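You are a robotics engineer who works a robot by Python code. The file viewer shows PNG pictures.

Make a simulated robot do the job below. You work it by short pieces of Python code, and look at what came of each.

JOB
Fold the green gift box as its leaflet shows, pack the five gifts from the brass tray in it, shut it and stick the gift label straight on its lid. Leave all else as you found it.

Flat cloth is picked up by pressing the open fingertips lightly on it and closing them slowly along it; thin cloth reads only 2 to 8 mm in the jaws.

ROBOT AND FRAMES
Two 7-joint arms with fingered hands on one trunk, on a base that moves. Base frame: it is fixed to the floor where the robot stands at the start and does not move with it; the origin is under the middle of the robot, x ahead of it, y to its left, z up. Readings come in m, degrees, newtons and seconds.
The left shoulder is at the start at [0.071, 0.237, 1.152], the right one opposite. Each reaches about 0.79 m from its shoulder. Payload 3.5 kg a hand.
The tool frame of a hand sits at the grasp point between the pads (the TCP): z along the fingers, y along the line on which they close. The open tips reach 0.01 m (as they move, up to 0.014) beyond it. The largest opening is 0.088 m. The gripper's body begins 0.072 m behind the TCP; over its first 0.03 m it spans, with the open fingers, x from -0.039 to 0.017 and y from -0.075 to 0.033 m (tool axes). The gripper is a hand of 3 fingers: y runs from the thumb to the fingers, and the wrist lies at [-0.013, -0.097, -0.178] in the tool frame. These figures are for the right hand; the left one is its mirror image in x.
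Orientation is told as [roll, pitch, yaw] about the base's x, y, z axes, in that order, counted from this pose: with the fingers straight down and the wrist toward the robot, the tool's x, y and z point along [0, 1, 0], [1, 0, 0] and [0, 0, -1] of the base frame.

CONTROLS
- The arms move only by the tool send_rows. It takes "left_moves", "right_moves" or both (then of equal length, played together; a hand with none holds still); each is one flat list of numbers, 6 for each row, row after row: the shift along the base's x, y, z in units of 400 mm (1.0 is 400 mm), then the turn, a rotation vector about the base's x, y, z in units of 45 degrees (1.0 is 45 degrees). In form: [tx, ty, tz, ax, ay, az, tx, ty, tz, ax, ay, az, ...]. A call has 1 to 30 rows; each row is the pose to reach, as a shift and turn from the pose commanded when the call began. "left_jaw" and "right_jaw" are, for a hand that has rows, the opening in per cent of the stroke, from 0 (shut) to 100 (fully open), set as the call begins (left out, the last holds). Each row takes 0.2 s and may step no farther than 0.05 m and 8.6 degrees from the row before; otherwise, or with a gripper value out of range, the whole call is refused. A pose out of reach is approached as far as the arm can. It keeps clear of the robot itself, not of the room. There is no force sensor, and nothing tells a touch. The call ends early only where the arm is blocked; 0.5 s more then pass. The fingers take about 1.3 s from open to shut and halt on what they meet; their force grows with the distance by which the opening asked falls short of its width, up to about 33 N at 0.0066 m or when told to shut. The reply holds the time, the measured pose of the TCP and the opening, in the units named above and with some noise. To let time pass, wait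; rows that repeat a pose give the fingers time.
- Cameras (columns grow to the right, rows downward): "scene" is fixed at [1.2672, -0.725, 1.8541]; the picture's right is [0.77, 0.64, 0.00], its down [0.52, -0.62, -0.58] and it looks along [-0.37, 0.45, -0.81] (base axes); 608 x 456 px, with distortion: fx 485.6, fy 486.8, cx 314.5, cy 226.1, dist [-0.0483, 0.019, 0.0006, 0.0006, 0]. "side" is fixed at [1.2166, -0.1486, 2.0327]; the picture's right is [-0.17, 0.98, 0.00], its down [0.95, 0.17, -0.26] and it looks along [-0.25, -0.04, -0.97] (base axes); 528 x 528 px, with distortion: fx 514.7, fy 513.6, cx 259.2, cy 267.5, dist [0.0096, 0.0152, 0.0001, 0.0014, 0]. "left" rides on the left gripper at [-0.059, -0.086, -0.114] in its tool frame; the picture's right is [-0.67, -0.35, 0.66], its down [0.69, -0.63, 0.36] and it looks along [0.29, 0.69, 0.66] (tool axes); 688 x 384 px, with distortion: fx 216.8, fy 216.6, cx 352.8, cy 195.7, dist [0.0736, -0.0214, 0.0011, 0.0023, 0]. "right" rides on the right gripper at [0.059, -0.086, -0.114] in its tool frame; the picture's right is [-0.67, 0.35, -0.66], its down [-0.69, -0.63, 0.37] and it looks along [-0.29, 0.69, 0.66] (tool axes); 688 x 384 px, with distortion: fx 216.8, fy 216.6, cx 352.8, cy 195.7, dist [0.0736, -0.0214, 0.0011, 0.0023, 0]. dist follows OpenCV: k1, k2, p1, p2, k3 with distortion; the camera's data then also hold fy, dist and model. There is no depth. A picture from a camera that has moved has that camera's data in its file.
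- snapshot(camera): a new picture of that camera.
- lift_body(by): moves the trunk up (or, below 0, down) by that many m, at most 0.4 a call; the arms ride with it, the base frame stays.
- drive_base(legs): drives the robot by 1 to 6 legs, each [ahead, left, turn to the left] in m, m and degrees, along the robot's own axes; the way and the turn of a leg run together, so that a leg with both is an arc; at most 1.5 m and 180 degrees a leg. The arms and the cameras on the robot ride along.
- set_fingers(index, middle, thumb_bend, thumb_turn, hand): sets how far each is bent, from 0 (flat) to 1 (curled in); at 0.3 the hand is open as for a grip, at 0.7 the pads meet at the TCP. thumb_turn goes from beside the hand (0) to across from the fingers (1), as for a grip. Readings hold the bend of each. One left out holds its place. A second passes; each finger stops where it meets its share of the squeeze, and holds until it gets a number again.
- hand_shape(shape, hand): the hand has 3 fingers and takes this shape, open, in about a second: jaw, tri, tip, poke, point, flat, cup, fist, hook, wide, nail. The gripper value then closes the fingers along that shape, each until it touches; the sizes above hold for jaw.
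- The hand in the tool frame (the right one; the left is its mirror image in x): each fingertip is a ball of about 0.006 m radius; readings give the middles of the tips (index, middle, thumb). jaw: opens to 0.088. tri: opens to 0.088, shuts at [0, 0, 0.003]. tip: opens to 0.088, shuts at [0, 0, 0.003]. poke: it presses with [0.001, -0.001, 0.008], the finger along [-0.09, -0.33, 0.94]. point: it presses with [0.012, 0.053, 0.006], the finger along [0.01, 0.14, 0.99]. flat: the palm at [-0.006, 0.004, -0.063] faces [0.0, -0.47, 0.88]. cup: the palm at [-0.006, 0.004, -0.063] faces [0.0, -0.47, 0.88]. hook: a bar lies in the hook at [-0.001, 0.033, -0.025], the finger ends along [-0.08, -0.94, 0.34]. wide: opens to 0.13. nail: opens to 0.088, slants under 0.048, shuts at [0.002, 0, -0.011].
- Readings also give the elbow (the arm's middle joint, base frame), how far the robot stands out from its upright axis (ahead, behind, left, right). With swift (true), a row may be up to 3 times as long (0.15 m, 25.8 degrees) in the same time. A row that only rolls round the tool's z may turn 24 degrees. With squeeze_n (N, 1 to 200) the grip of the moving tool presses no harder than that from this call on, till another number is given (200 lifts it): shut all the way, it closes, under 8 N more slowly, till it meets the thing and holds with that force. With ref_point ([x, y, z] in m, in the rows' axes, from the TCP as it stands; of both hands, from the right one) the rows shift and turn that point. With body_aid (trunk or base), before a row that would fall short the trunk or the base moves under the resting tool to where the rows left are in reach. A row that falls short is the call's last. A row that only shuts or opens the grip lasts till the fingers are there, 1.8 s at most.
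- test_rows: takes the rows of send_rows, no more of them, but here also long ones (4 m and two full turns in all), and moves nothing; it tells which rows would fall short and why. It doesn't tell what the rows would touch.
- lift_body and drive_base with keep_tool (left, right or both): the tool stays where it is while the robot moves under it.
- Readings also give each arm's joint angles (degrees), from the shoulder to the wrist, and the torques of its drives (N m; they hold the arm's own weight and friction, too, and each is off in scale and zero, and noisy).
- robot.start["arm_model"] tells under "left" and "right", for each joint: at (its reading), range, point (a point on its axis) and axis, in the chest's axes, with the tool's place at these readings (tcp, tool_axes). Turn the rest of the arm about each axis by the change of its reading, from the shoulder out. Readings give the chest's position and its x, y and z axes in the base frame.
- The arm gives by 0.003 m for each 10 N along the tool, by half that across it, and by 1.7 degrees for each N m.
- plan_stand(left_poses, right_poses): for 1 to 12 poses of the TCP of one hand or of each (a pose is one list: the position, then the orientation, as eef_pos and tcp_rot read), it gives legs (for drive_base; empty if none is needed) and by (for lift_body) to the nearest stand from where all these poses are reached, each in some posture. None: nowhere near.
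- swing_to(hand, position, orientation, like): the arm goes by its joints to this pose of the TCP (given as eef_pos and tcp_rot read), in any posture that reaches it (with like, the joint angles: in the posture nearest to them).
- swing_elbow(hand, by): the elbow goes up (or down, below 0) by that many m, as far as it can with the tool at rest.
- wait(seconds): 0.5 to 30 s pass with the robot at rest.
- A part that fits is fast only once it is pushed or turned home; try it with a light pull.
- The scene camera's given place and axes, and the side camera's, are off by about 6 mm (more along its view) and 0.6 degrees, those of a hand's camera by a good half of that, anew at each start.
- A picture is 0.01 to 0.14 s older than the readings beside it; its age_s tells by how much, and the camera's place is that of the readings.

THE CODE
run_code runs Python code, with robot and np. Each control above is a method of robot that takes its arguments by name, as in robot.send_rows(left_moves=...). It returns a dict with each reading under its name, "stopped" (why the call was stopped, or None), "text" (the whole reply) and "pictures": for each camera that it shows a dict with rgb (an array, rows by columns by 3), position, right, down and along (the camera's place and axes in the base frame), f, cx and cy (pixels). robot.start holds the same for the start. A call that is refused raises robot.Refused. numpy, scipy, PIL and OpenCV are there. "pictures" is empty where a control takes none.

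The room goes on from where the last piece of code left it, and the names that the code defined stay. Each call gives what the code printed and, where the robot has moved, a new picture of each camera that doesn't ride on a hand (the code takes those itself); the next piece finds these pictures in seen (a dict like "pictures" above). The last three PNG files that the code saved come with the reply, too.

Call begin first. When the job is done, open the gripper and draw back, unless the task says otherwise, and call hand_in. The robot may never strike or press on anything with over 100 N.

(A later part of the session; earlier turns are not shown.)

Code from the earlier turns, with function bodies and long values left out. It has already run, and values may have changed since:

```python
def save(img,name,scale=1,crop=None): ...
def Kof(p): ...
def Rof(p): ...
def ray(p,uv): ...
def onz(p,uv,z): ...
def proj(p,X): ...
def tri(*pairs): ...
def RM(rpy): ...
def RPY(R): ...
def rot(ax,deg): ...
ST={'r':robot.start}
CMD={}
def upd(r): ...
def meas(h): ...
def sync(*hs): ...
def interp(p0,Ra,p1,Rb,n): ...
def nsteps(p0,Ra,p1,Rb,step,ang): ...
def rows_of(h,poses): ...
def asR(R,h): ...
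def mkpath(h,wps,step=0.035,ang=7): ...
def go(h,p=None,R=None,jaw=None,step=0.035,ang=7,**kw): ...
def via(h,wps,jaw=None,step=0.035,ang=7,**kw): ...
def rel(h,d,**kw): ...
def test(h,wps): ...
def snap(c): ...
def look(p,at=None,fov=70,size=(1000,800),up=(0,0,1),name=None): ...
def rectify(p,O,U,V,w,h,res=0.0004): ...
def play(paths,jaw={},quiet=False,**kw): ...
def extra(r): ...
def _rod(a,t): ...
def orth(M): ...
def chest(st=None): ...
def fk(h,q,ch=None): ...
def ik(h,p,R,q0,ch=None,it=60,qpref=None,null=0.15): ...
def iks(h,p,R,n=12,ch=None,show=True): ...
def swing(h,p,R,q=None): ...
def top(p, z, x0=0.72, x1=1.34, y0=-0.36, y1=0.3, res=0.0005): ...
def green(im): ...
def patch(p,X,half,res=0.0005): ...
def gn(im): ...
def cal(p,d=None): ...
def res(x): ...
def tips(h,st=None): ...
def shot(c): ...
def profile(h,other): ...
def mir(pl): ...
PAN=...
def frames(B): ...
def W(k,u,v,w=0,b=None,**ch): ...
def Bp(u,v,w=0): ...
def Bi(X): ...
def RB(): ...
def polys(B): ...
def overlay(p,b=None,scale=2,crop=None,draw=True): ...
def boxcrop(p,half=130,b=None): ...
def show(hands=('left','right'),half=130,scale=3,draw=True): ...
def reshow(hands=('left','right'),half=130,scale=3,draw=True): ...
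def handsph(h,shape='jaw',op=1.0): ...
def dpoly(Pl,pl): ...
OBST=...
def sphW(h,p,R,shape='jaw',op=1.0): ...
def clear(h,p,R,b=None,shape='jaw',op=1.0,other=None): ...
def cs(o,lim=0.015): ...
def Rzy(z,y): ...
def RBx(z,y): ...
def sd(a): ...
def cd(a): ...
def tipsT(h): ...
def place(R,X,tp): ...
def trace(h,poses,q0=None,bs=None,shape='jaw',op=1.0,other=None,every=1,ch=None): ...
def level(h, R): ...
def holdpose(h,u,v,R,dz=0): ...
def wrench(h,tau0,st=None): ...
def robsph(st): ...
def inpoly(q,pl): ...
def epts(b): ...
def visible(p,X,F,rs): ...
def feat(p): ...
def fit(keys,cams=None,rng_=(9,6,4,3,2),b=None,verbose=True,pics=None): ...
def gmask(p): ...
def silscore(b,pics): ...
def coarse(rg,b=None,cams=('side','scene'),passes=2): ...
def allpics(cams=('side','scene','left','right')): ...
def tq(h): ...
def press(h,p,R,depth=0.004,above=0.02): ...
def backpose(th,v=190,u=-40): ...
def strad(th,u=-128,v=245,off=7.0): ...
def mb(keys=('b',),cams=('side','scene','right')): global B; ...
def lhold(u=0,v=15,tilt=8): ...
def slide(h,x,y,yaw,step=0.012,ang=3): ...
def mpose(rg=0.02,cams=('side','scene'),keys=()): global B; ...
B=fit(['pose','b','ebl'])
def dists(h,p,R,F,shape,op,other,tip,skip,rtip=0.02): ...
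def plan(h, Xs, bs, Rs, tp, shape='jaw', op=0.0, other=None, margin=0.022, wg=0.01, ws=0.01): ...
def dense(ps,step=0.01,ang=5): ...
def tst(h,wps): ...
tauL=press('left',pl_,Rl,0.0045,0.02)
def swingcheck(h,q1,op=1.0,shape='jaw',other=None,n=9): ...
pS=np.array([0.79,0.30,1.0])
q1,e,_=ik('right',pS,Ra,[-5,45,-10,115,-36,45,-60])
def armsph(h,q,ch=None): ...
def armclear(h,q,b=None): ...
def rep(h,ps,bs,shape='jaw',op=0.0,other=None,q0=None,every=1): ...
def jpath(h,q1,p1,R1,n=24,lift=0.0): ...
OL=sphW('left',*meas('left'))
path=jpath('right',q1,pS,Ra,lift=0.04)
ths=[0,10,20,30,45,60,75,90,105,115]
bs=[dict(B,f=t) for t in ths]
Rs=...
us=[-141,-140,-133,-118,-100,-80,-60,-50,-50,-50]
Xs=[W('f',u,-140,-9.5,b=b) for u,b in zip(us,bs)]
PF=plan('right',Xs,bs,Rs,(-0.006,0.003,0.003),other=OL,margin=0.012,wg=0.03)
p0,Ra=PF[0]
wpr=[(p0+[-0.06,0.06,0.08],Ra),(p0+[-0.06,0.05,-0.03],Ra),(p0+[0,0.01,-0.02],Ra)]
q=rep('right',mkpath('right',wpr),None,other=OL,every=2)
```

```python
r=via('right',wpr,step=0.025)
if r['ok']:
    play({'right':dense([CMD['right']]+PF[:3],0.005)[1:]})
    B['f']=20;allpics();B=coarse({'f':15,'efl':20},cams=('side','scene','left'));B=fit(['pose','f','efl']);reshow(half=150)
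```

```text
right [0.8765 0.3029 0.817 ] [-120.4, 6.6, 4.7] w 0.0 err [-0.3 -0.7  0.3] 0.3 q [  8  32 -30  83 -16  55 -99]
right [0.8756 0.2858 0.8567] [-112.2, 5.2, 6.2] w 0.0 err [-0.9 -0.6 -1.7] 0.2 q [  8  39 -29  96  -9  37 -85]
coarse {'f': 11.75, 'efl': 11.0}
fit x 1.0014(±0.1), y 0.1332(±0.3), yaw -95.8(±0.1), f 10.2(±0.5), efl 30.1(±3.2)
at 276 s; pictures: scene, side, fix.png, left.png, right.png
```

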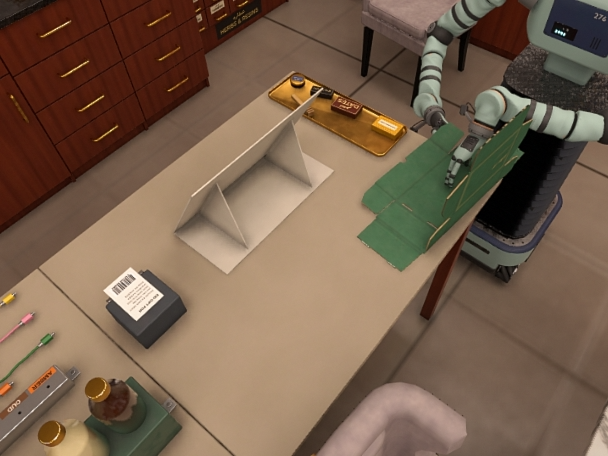

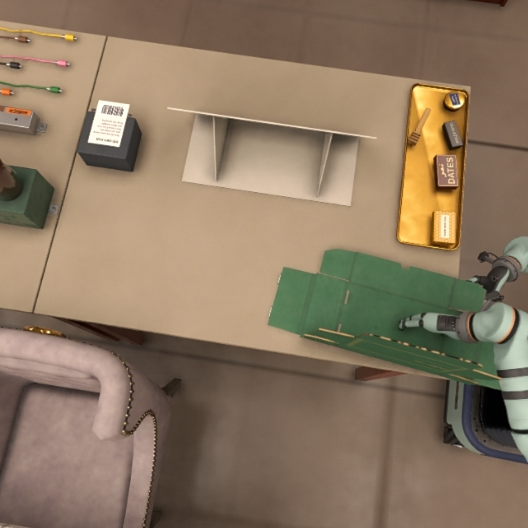

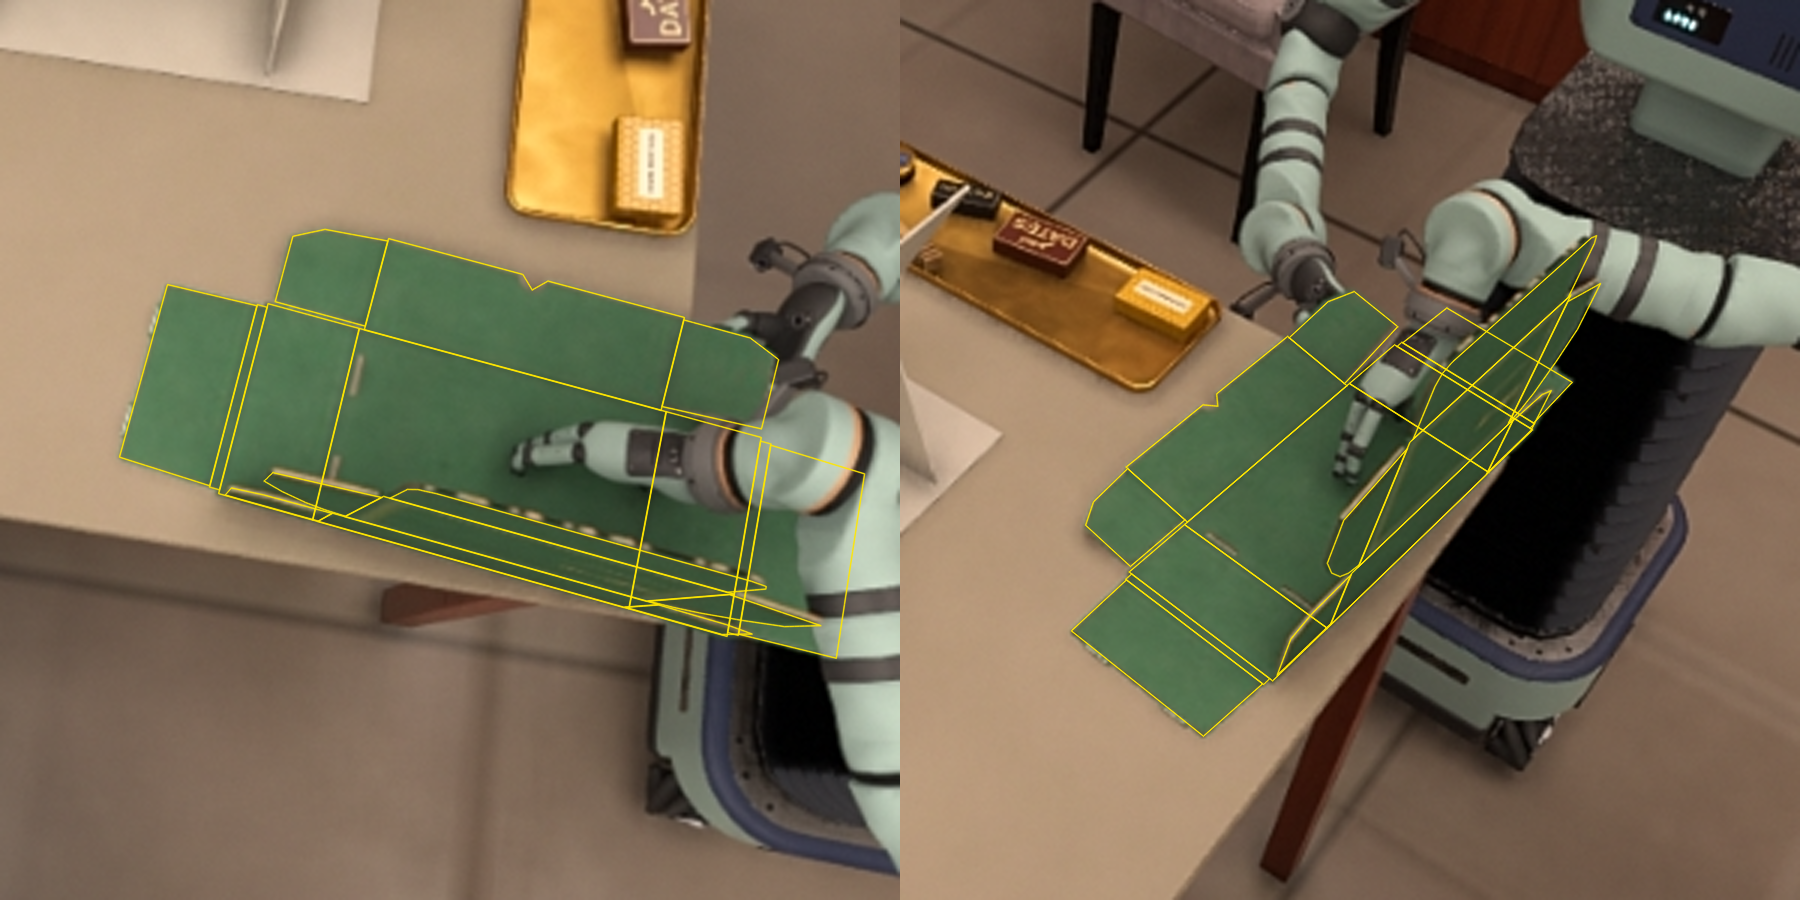

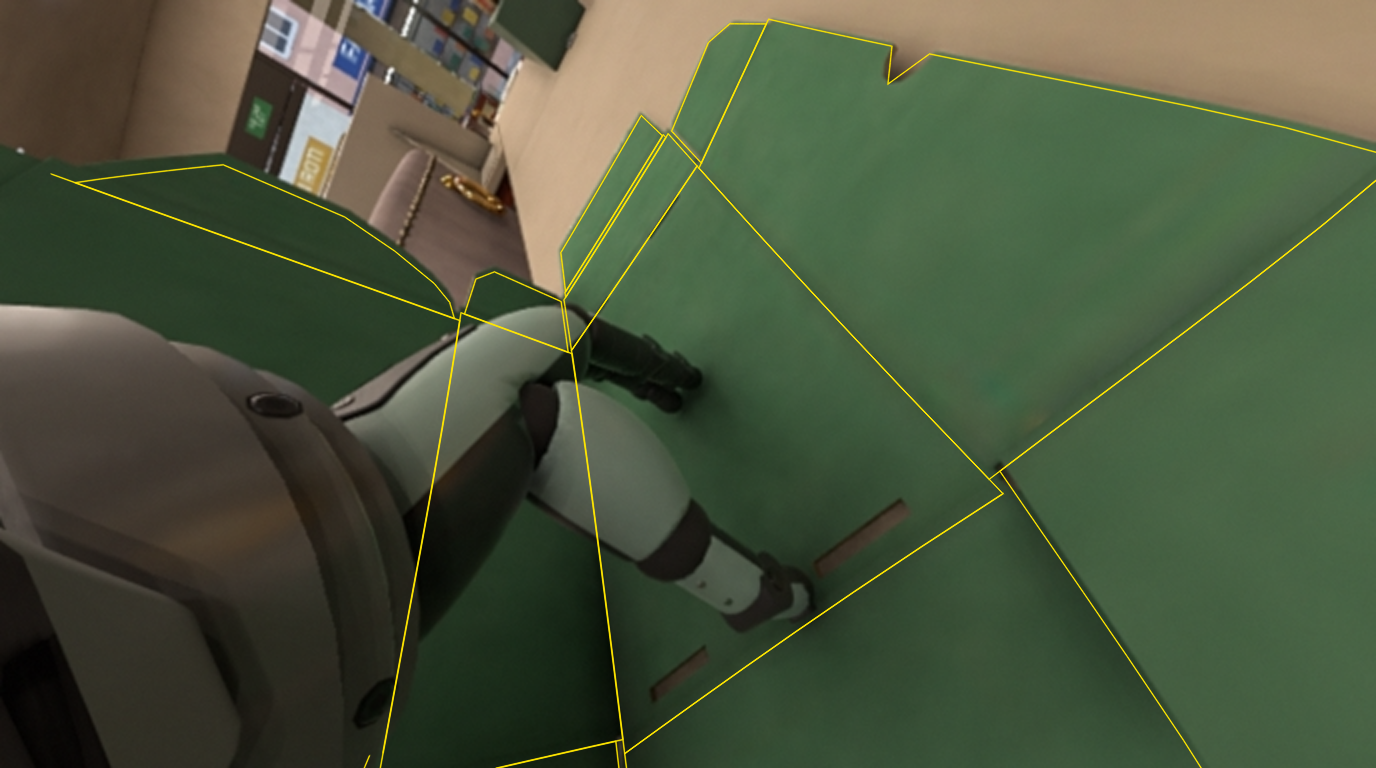

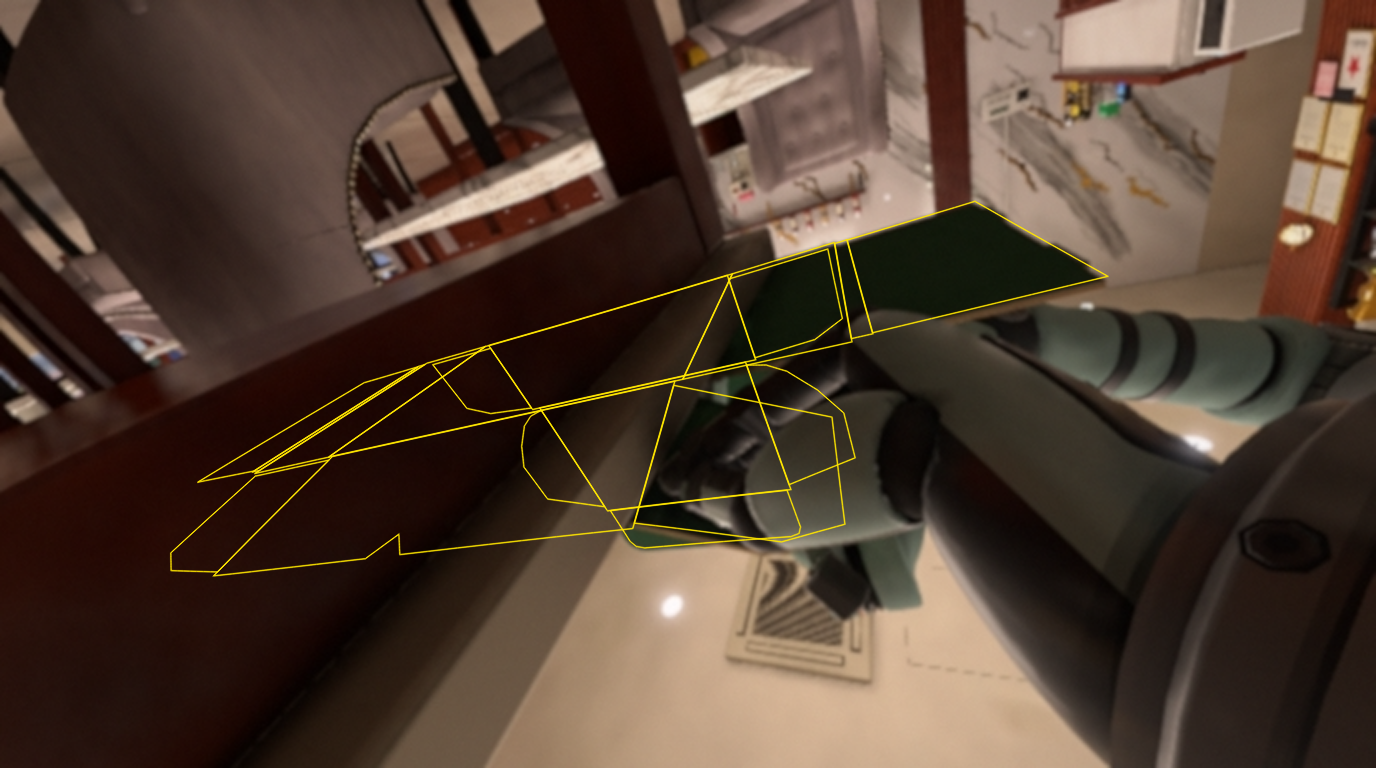

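```python
print(np.round(wrench('left',tauL),1),tips('left'),Bi(tips('left')))
B['efl']=10
ths=[24,30,35,45,60,75,90,100,112];us=[-132,-122,-110,-100,-98,-95,-90,-90,-90]
bs=[dict(B,f=t) for t in ths];Xs=[W('f',u,-140,-9.5,b=b) for u,b in zip(us,bs)]
Rs=[RBx((cd(a)*cd(y),cd(a)*sd(y),sd(a)),(0,1,0.0)) for a,y in zip([20,15,10,0,-18,-28,-33,-36,-40],[15,15,17,20,25,30,32,32,32])]
OBST['tray']=((0.35,0.10,0.85),(0.81,0.285,0.90))
PF=plan('right',Xs,bs,Rs,(-0.006,0.003,0.003),other=OL,margin=0.015,wg=0.03)
rep('right',PF,bs,other=OL);tst('right',PF)
play({'right':dense([CMD['right']]+PF[:4],0.005)[1:]})
B['f']=45;allpics();B=coarse({'f':15,'efl':20},cams=('side','scene','left'));B=fit(['pose','f','efl'],('side','scene','left'));reshow(hands=('left',),half=150)
```

```text
[  1.5   1.5 -11.1] [[0.9861 0.1549 0.8591]
 [1.0003 0.1536 0.8582]
 [0.9935 0.2504 0.8575]] [[ -20.0937  -17.3778    6.5917]
 [ -20.2575   -3.0912    5.7002]
 [-115.8164  -19.6721    4.9776]]
0 z [0.91 0.24 0.34] y [-0.23  0.97 -0.09] [  9  40 -29  96  -9  36 -80]  elb [0.63 0.68 0.91] {'f': 9, 'efl': 1, 'table': -1} {}
1 z [0.93 0.25 0.26] y [-0.24  0.97 -0.07] [ 11  43 -30  99  -7  29 -72]  elb [0.62 0.67 0.92] {'f': 1, 'efl': -1, 'table': 2} {}
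2 z [0.92 0.33 0.22] y [-0.32  0.94 -0.08] [ 16  48 -34  97  -8  31 -66]  elb [0.61 0.65 0.93] {'f': -1, 'efl': -1, 'table': 3} {}
3 z [0.89 0.43 0.15] y [-0.42  0.9  -0.08] [ 23  53 -39  96  -9  33 -57]  elb [0.59 0.62 0.96] {'f': -1, 'efl': 0} {}
4 z [ 0.84  0.55 -0.05] y [-0.53  0.83  0.18] [ 32  58 -48  94  -5  39 -39]  elb [0.58 0.59 1.  ] {'f': -1, 'efl': 0} {'Atray': 25}
5 z [ 0.73  0.6  -0.33] y [-0.53  0.8   0.3 ] [ 46  65 -61  96  -5  36 -14]  elb [0.58 0.55 1.05] {'f': 0, 'efl': 2, 'hand': 10} {'Atray': 18}
6 z [ 0.87  0.49 -0.07] y [-0.47  0.86  0.19] [ 33  55 -46  98  -4  28 -33]  elb [0.59 0.58 0.98] {'f': -1, 'efl': 0, 'tray': 9, 'hand': 6} {'Atray': 25}
7 z [ 0.87  0.49 -0.04] y [-0.47  0.86  0.2 ] [ 32  52 -44  98  -6  27 -34]  elb [0.6  0.58 0.97] {'f': -3, 'efl': -2, 'tray': 10, 'hand': 6} {'Atray': 25}
8 z [ 0.87  0.49 -0.07] y [-0.47  0.86  0.19] [ 34  51 -46  98  -6  24 -31]  elb [0.61 0.57 0.97] {'f': -5, 'efl': -3, 'table': 9, 'hand': 7} {'Atray': 23}
every row is in reach
right [0.8781 0.2447 0.8823] [-98.6, 4.7, 18.8] w 0.0 err [-1.4 -1.7 -1.2] 0.4 q [ 24  55 -41  97  -4  32 -61]
coarse {'f': 54.75, 'efl': -20.0}
fit x 1.0177(±0.2), y 0.1265(±0.4), yaw -90.1(±0.1), f 38.7(±1.0), efl -5.1(±1.3)
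at 282 s; pictures: scene, side, fix.png, left.png
```

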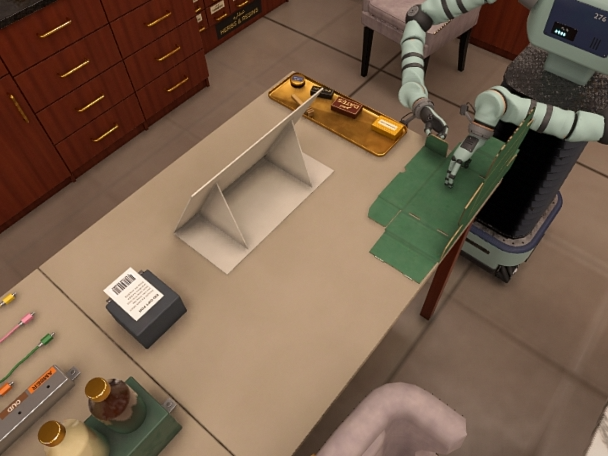

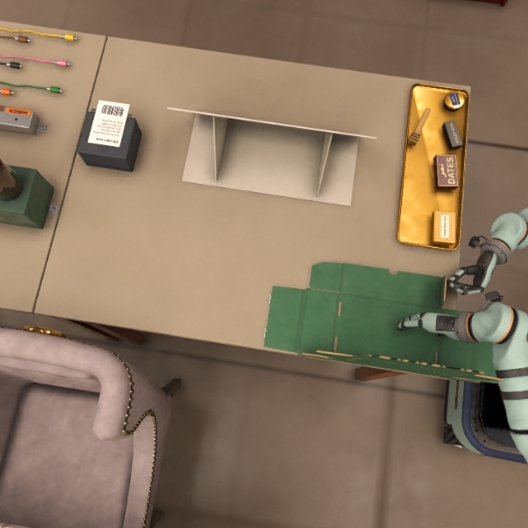

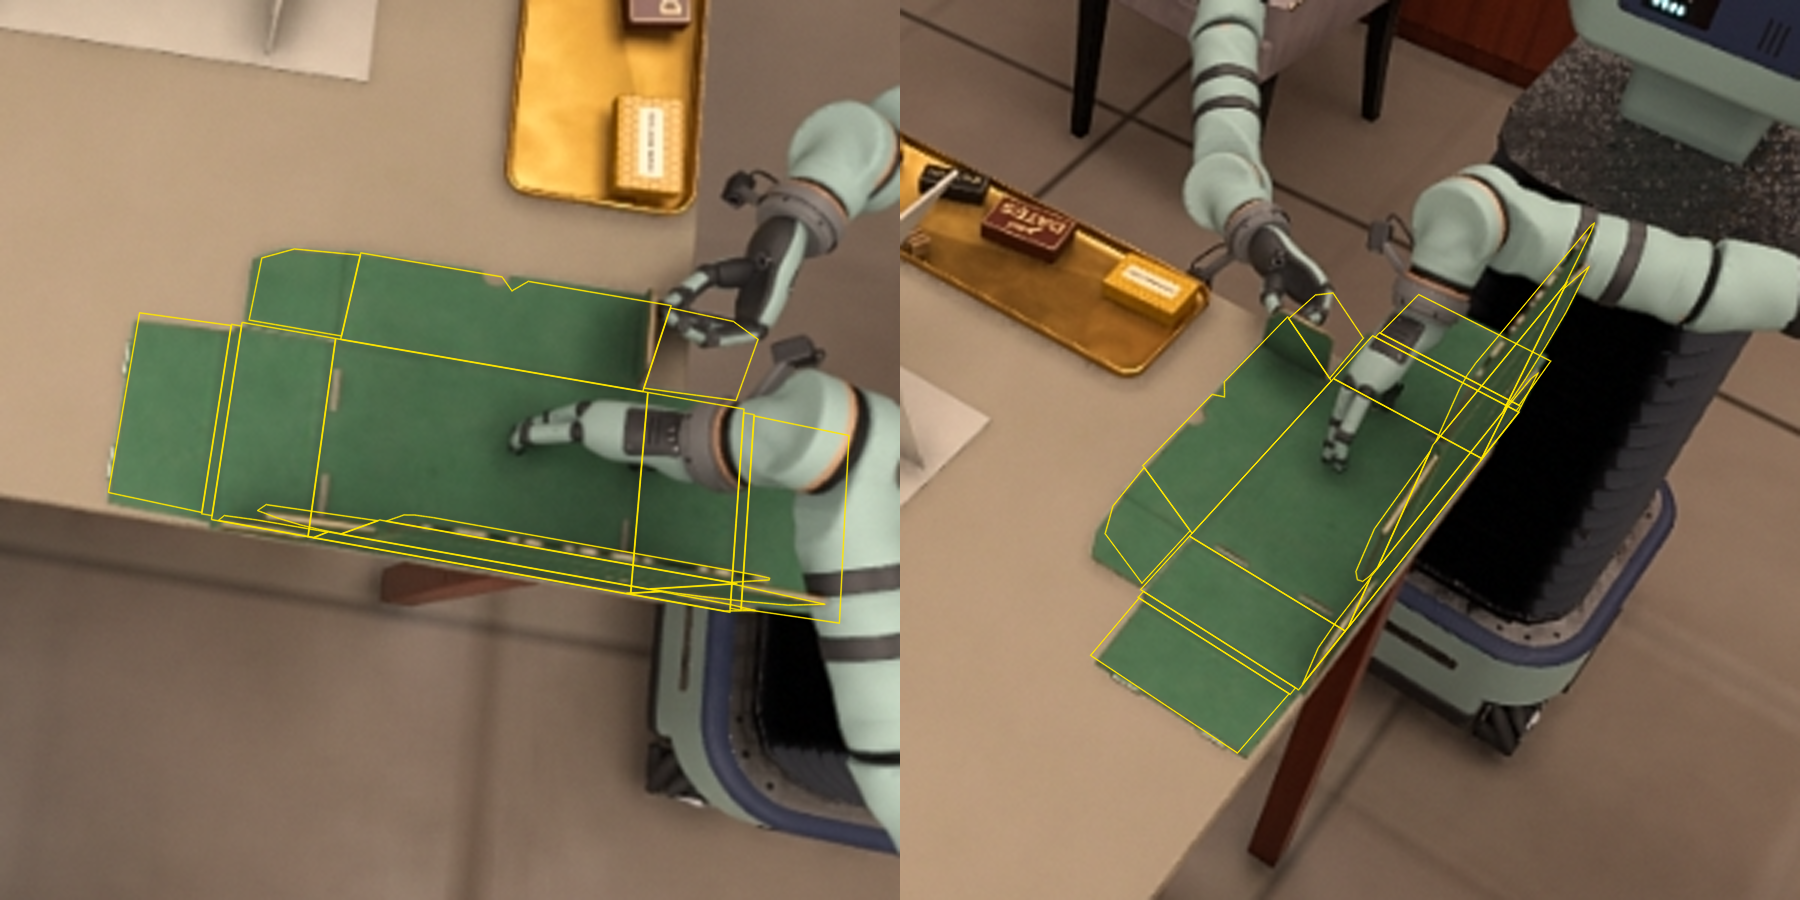

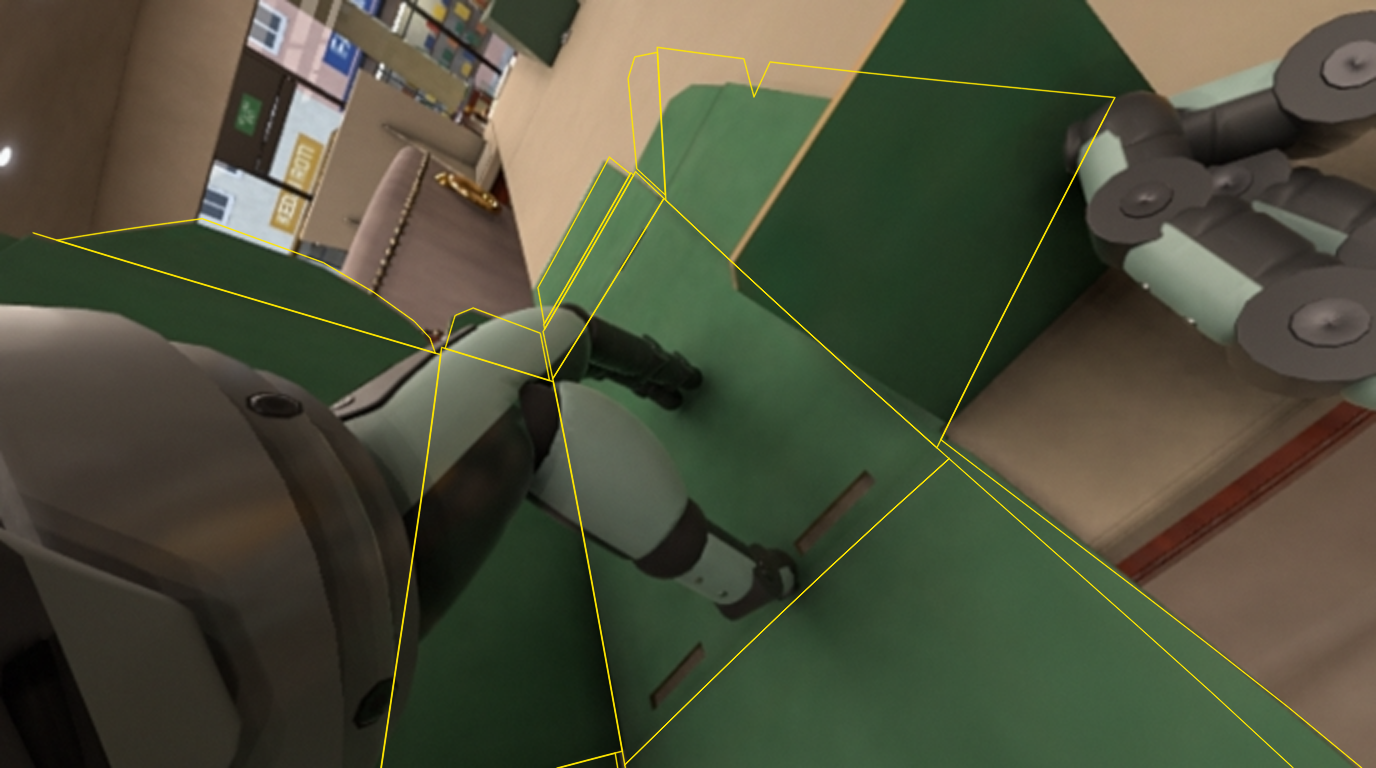

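```python
rel('right',(-0.02,0.09,0.02),step=0.015)
B.update(f=1,efl=65,x=1.02,y=0.125,yaw=-89)
allpics();B=coarse({'efl':30,'x':0.01,'y':0.01,'yaw':3},cams=('side','scene','left'));B=fit(['pose','f','efl','b']);reshow(half=150)
print(Bi(tips('left')),np.round(wrench('left',tauL),1))
```

```text
right [0.8592 0.3351 0.9035] [-98.5, 4.8, 18.8] w 0.0 err [-0.3 -1.3 -0. ] 0.4 q [  6  63 -32 115   1  29 -66]
coarse {'efl': 72.5, 'x': 1.016, 'y': 0.125, 'yaw': -88.7}
fit x 1.0185(±0.2), y 0.1256(±0.3), yaw -89.2(±0.1), f 2.6(±0.4), efl 79.0(±0.8), b 88.3(±0.1)
[[ -28.1705  -29.7221    6.2688]
 [ -25.8296  -15.5846    7.486 ]
 [-116.3207  -19.7554    5.0153]] [  1.4   5.4 -12.5]
at 286 s; pictures: scene, side, fix.png, left.png, right.png
```

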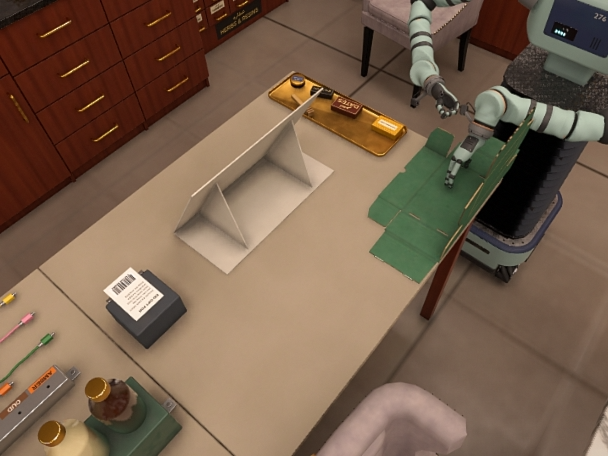

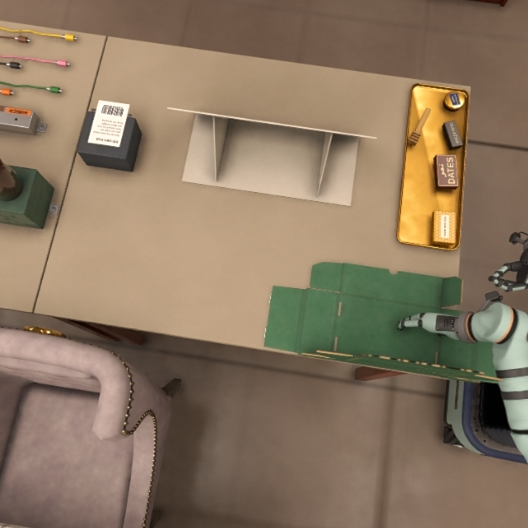

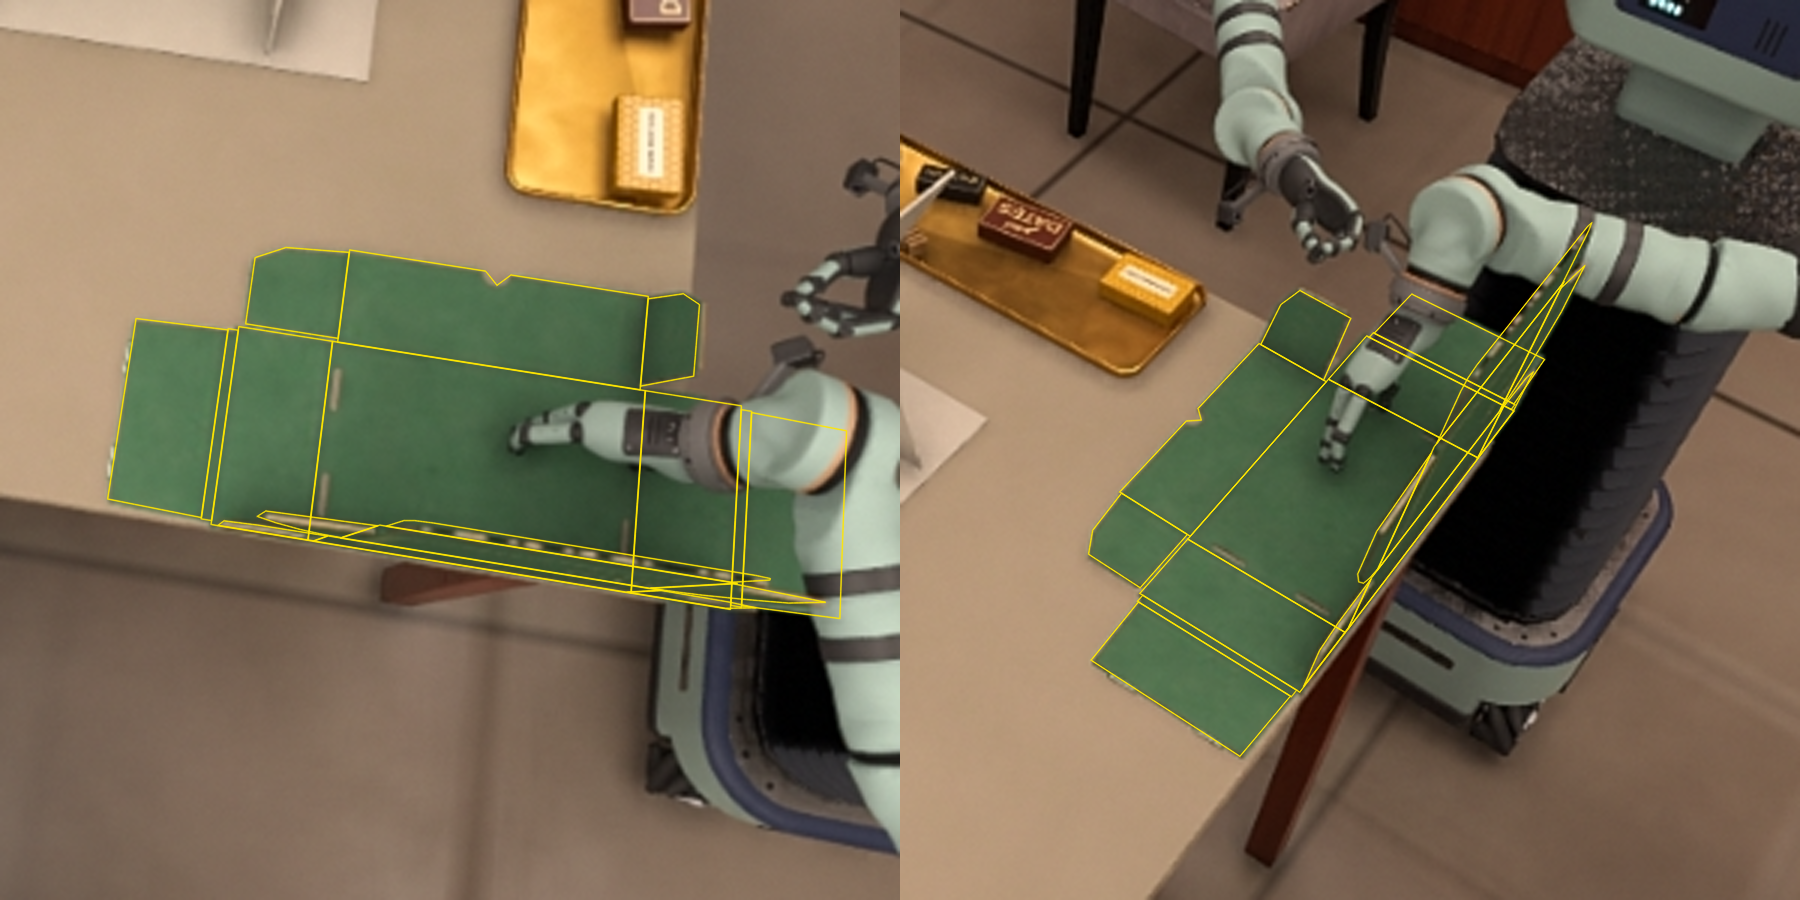

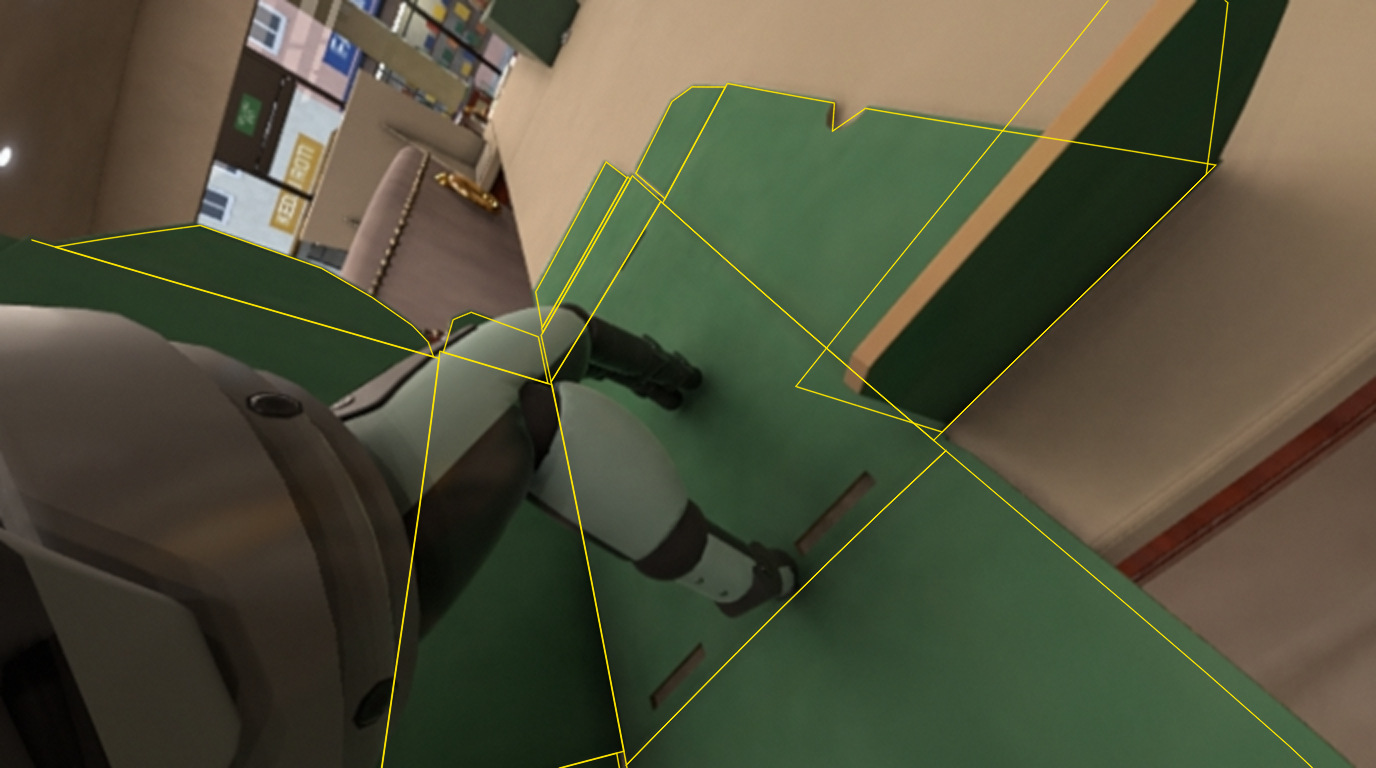

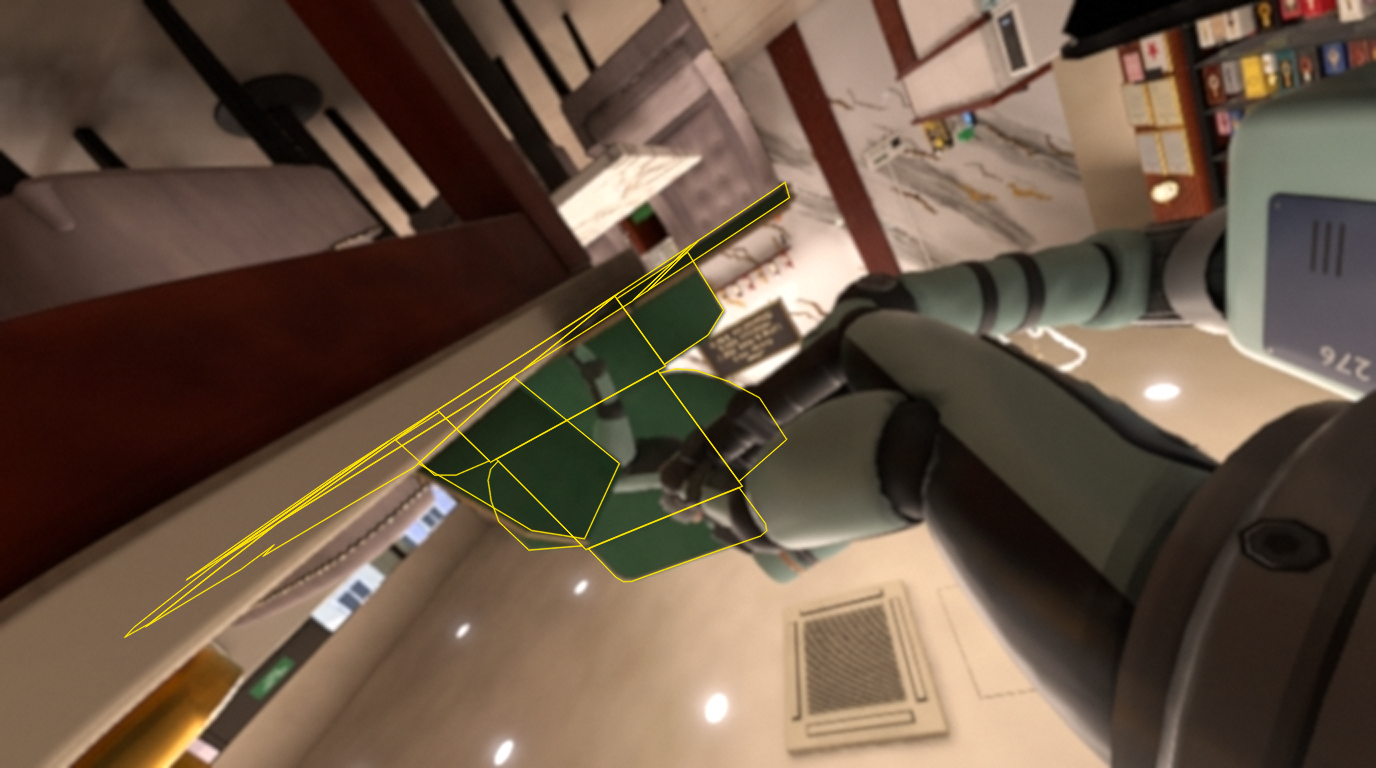

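```python
B.update(efl=74,f=2)
via('left',[(CMD['left'][0]+[0,0.002,0.015],None),(CMD['left'][0]+[-0.005,0.035,0.11],None)],step=0.015)
def chest_at(x,y,hd,dz=0):
    c,Rc=chest();x0,y0,h0=ST['r']['robot x, y, heading'];Rz=rot('z',hd-h0)
    return np.array([x,y,0])+Rz@(c-[x0,y0,0])+[0,0,dz],Rz@Rc
def armsph(h,q,ch=None):
    _,_,pts,_=fk(h,q,ch)
    return np.vstack([np.linspace(pts[5],pts[3],10),np.linspace(pts[3],pts[1],8)]),np.r_[np.linspace(0.048,0.045,10),np.full(8,0.055)]
def armclear(h,q,b=None,ch=None):
    X,r=armsph(h,q,ch);F=frames(b or B);o={}
    for k in PAN: o['A'+k]=(dpoly((X-F[k][1])@F[k][0],PAN[k][3])-r).min()
    for k,(lo,hi) in OBST.items(): o['A'+k]=(np.linalg.norm(np.maximum(0,np.maximum(np.array(lo)-X,X-np.array(hi))),axis=1)-r).min()
    return o
def evalpose(name,h,p,R,ch,b=None,n=5):
    o=iks(h,p,R,n,ch=ch,show=False)
    print('  ',name,[(np.round(x[0]).astype(int).tolist(),round(x[1]),cs(armclear(h,x[0],b,ch),0.05)) for x in o[:2]])
mpose(0.01,keys=['b'])
pl_,Rl=holdpose('left',-45,15,RBx((0,sd(3),-cd(3)),(1,0,0)))
def earpinch(th):
    b=dict(B,f=th);n=frames(b)['efl'][0][:,2]
    R=Rzy(RB()@np.array([0,cd(30),-sd(30)]),n);return W('efl',-158,-128,-1.2,b=b),R
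for st in [(0.85,0.72,-90),(0.80,0.70,-75),(0.72,0.66,-60)]:
    ch=chest_at(*st);print(st)
    evalpose('Lhold','left',pl_,Rl,ch);evalpose('Rpinch','right',*earpinch(2),ch)
    evalpose('Rpush','right',W('f',0,-140,-9,b=dict(B,f=100)),RBx((0.2,0.6,-0.75),(0.7,0.7,0)),ch)
    evalpose('Rfar','right',Bp(180,-90,40),RBx((-0.2,0.3,-0.9),(0.7,0.7,0)),ch)
```

```text
left [0.989  0.2384 0.9648] [6.0, -1.6, -92.6] w 0.0871 err [ 0.3 -2.3 -1.5] 0.2 q [  79   13  -53   87   73 -127  111]
coarse {'x': 1.014, 'y': 0.132, 'yaw': -90.139}
fit x 1.0159(±0.2), y 0.1285(±0.3), yaw -90.6(±0.1), b 88.2(±0.1)
(0.85, 0.72, -90)
   Lhold [([36, 21, -15, 105, 46, -110, 62], 39, {'Alid': 23, 'At': 37, 'Aebl': 40, 'Adl': -10}), ([45, 42, -37, 105, 57, -100, 80], 39, {'Alid': 20, 'At': 37, 'Adl': -28})]
   Rpinch [([28, 26, -37, 111, 43, -38, 70], 33, {'Atray': 36}), ([77, 47, -99, 112, 134, 40, -14], 30, {'Atray': 36})]
   Rpush [([55, 20, -44, 81, 51, -31, 33], 43, {'Atray': 38}), ([43, -3, -12, 80, -154, 53, 156], 10, {'Atray': 24})]
   Rfar []
(0.8, 0.7, -75)
   Lhold [([53, 31, -41, 95, 56, -93, 65], 49, {'Alid': 23, 'At': 37, 'Adl': -15})]
   Rpinch [([12, 21, -27, 122, 30, -46, 77], 22, {'Atray': 36}), ([91, 49, -123, 124, -13, -74, -149], 20, {'Atray': 36})]
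   Rpush [([40, 25, -31, 98, 34, -43, 49], 46, {'Atray': 14})]
   Rfar []
(0.72, 0.66, -60)
   Lhold [([59, 26, -44, 86, 59, -83, 49], 49, {'Alid': 23, 'At': 37, 'Adl': 1}), ([102, 36, -111, 87, -131, 38, -123], 33, {'Alid': 23, 'At': 36, 'Adl': 0})]
   Rpinch [([0, 10, -25, 129, 10, -51, 83], 15, {'Atray': 36}), ([41, 51, -71, 131, 131, 75, -56], 13, {'Atray': 21})]
   Rpush [([29, 20, -22, 110, 20, -56, 59], 34, {'Atable': 9, 'Atray': -20})]
   Rfar [([67, 22, -4, 39, 69, -71, 11], 37, {'Aleaflet': 24}), ([94, 38, -117, 40, -21, 33, 148], 24, {'Aleaflet': 15})]
at 291 s; pictures: scene, side
```

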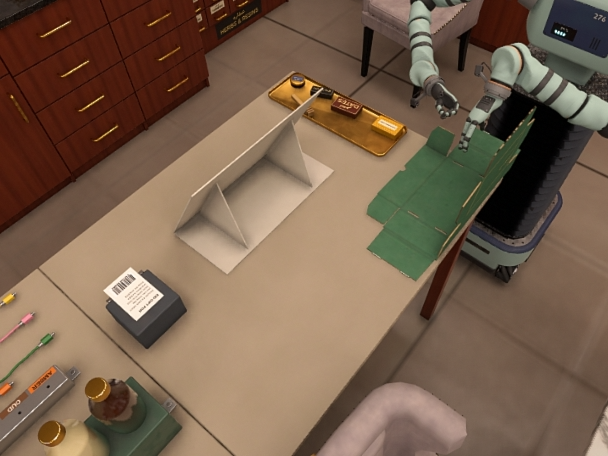

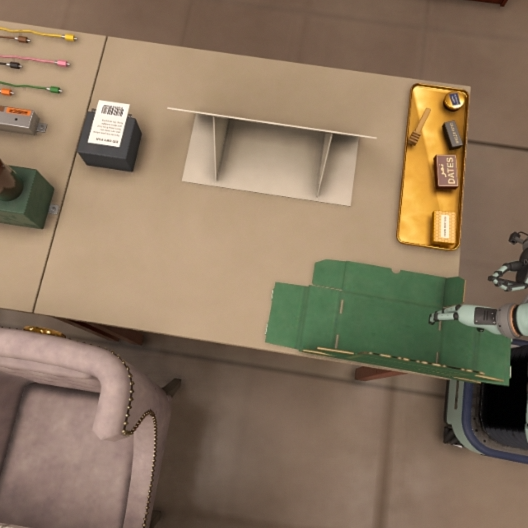

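```python
go('right',(0.80,0.31,1.02),None)
pN=np.array([0.84,0.20,1.03]);RN=RM((10,0,-70))
qN,e,_=ik('right',pN,RN,[55,50,-25,105,95,-110,60]);print(qN,e)
path=jpath('right',qN,pN,RN,lift=0.03)
rep('right',path,None,other=sphW('left',*meas('left')),every=5)
r=play({'right':path})
go('left',jaw=0,quiet=True,squeeze_n=20)
```

```text
right [0.799  0.3087 1.0193] [-98.6, 4.7, 18.8] w 0.0 err [-1.  -1.3 -0.7] 0.4 q [  5  81 -17 120   9  32 -55]
[ 66.0691  63.1257 -37.4123  97.3095 100.7384 -83.7104  51.1018] 5.711224837869913e-16
0 z [0.96 0.27 0.09] y [-0.27  0.96 -0.02] [  7  80 -17 120  12  27 -49]  elb [0.52 0.68 1.08] {} {}
5 z [ 0.97  0.02 -0.25] y [0.05 0.96 0.27] [ 21  79 -21 116  25   2 -18]  elb [0.52 0.64 1.09] {} {}
10 z [ 0.79 -0.05 -0.61] y [0.4  0.81 0.44] [ 40  81 -34 111  46 -19   6]  elb [0.53 0.6  1.11] {} {}
15 z [ 0.48  0.02 -0.88] y [0.7  0.59 0.4 ] [ 54  76 -40 106  73 -41  20]  elb [0.55 0.56 1.12] {} {}
20 z [ 0.13  0.13 -0.98] y [0.89 0.42 0.17] [ 64  69 -42 100  92 -65  38]  elb [0.58 0.52 1.13] {} {}
23 z [-0.06  0.16 -0.98] y [ 0.94  0.35 -0.  ] [ 70  66 -44  98 102 -78  50]  elb [0.59 0.5  1.14] {} {}
right [0.8403 0.1987 1.0296] [10.0, 0.1, -70.0] w 0.0 err [ 0.3 -1.3 -0.4] 0.1 q [ 68  66 -42  98 102 -80  50]
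at 302 s; pictures: scene, side
```

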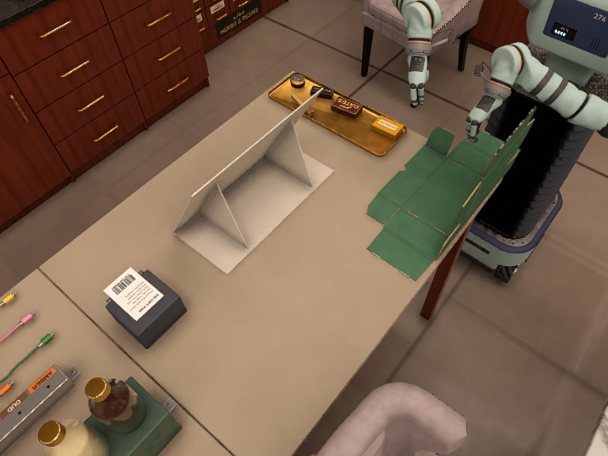

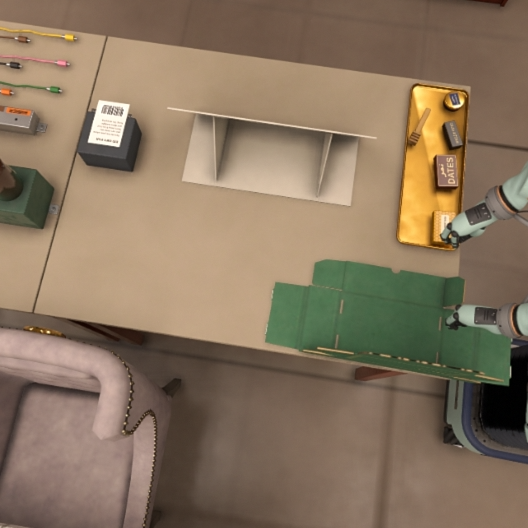

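```python
OBST['tray']=((0.35,0.11,0.85),(0.80,0.28,0.89))
Pv=np.array([0.984,0.084,0.8525])
def rotB(b,P,da):
    c=P[:2]+(rot('z',da)[:2,:2]@(np.array([b['x'],b['y']])-P[:2]));return dict(b,x=c[0],y=c[1],yaw=b['yaw']+da)
Rpin=RM((8,-10,-70));T=tipsT('right')@Rpin.T;ppin=Pv+[0,0,0.0065]-T[np.argmin(T[:,2])]
das=np.linspace(0,-74,7);bs=[rotB(B,Pv,a) for a in das]
rep('right',[(ppin,Rpin)]*7,bs,every=2)
OR=sphW('right',ppin,Rpin,op=0)
Xs=[W('ebl',-158,116,9,b=b) for b in bs]
Rs=[RM((0,0,y))@rot('x',25) for y in np.linspace(-72,-110,7)];print(RPY(Rs[0]))
PL=plan('left',Xs,bs,Rs,(0,0.002,0.003),other=OR,margin=0.015,wg=0.03);rep('left',PL,bs,other=OR)
for b in bs: print(np.round(np.vstack(list(polys(b).values()))[:,0].min(),3),np.round(W('efr',191,-135,b=b),3),np.round(W('ir',280,-72,b=b),3))
```

```text
0 z [ 0.11  0.19 -0.98] y [0.92 0.35 0.17] [ 67  28 -49  62  62 -52  39]  elb [0.75 0.43 1.03] {'base': -1, 'table': 3} {}
2 z [ 0.11  0.19 -0.98] y [0.92 0.35 0.17] [ 66  27 -46  62  61 -53  38]  elb [0.76 0.44 1.02] {'base': -1, 'table': 3} {}
4 z [ 0.11  0.19 -0.98] y [0.92 0.35 0.17] [ 65  26 -43  62  60 -54  37]  elb [0.76 0.44 1.02] {'base': -1, 'table': 3} {}
6 z [ 0.11  0.19 -0.98] y [0.92 0.35 0.17] [ 64  25 -41  62  59 -55  36]  elb [0.76 0.44 1.01] {'base': -1, 'table': 3} {}
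[  0.  25. -72.]
0 z [-0.32  0.39 -0.86] y [ 0.95  0.08 -0.32] [  81   22  -68   87  105 -139  121]  elb [1.3  0.4  1.08] {'b': 6, 'lid': 10, 'ebl': -7, 'dl': 6} {'Adl': 6}
1 z [-0.22  0.47 -0.85] y [ 0.96 -0.04 -0.27] [  80   29  -69   91   94 -131  105]  elb [1.33 0.41 1.08] {'b': 6, 'ebl': -7, 'dl': 6} {'Adl': 25}
2 z [-0.08  0.52 -0.85] y [ 0.97 -0.17 -0.2 ] [  76   33  -66   93   80 -122   88]  elb [1.36 0.41 1.07] {'b': 7, 'ebl': -7, 'dl': 5} {}
3 z [ 0.07  0.53 -0.85] y [ 0.95 -0.28 -0.1 ] [  72   37  -64   92   65 -109   72]  elb [1.38 0.42 1.06] {'b': 9, 'ebl': -7, 'dl': 5} {}
4 z [ 0.2   0.5  -0.84] y [ 0.92 -0.39 -0.01] [ 70  38 -62  87  53 -92  58]  elb [1.39 0.43 1.06] {'ebl': -6, 'dl': 5} {}
5 z [ 0.33  0.44 -0.84] y [ 0.88 -0.47  0.1 ] [ 69  38 -60  78  43 -73  46]  elb [1.39 0.43 1.06] {'ebl': -6, 'dl': 4} {}
6 z [ 0.43  0.32 -0.85] y [ 0.79 -0.58  0.19] [ 71  36 -59  65  43 -50  29]  elb [1.38 0.43 1.06] {'ebl': -6, 'dl': 5} {}
0.862 [ 0.879 -0.061  0.854] [ 0.941 -0.151  0.852]
0.844 [ 0.851 -0.035  0.854] [ 0.892 -0.136  0.852]
0.827 [ 0.828 -0.004  0.854] [ 0.847 -0.112  0.852]
0.811 [0.813 0.031 0.854] [ 0.809 -0.078  0.852]
0.781 [0.806 0.069 0.854] [ 0.778 -0.037  0.852]
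0.76 [0.806 0.107 0.854] [0.757 0.01  0.852]
0.75 [0.816 0.145 0.854] [0.746 0.06  0.852]
at 302 s; pictures: none, as the robot has not moved
```

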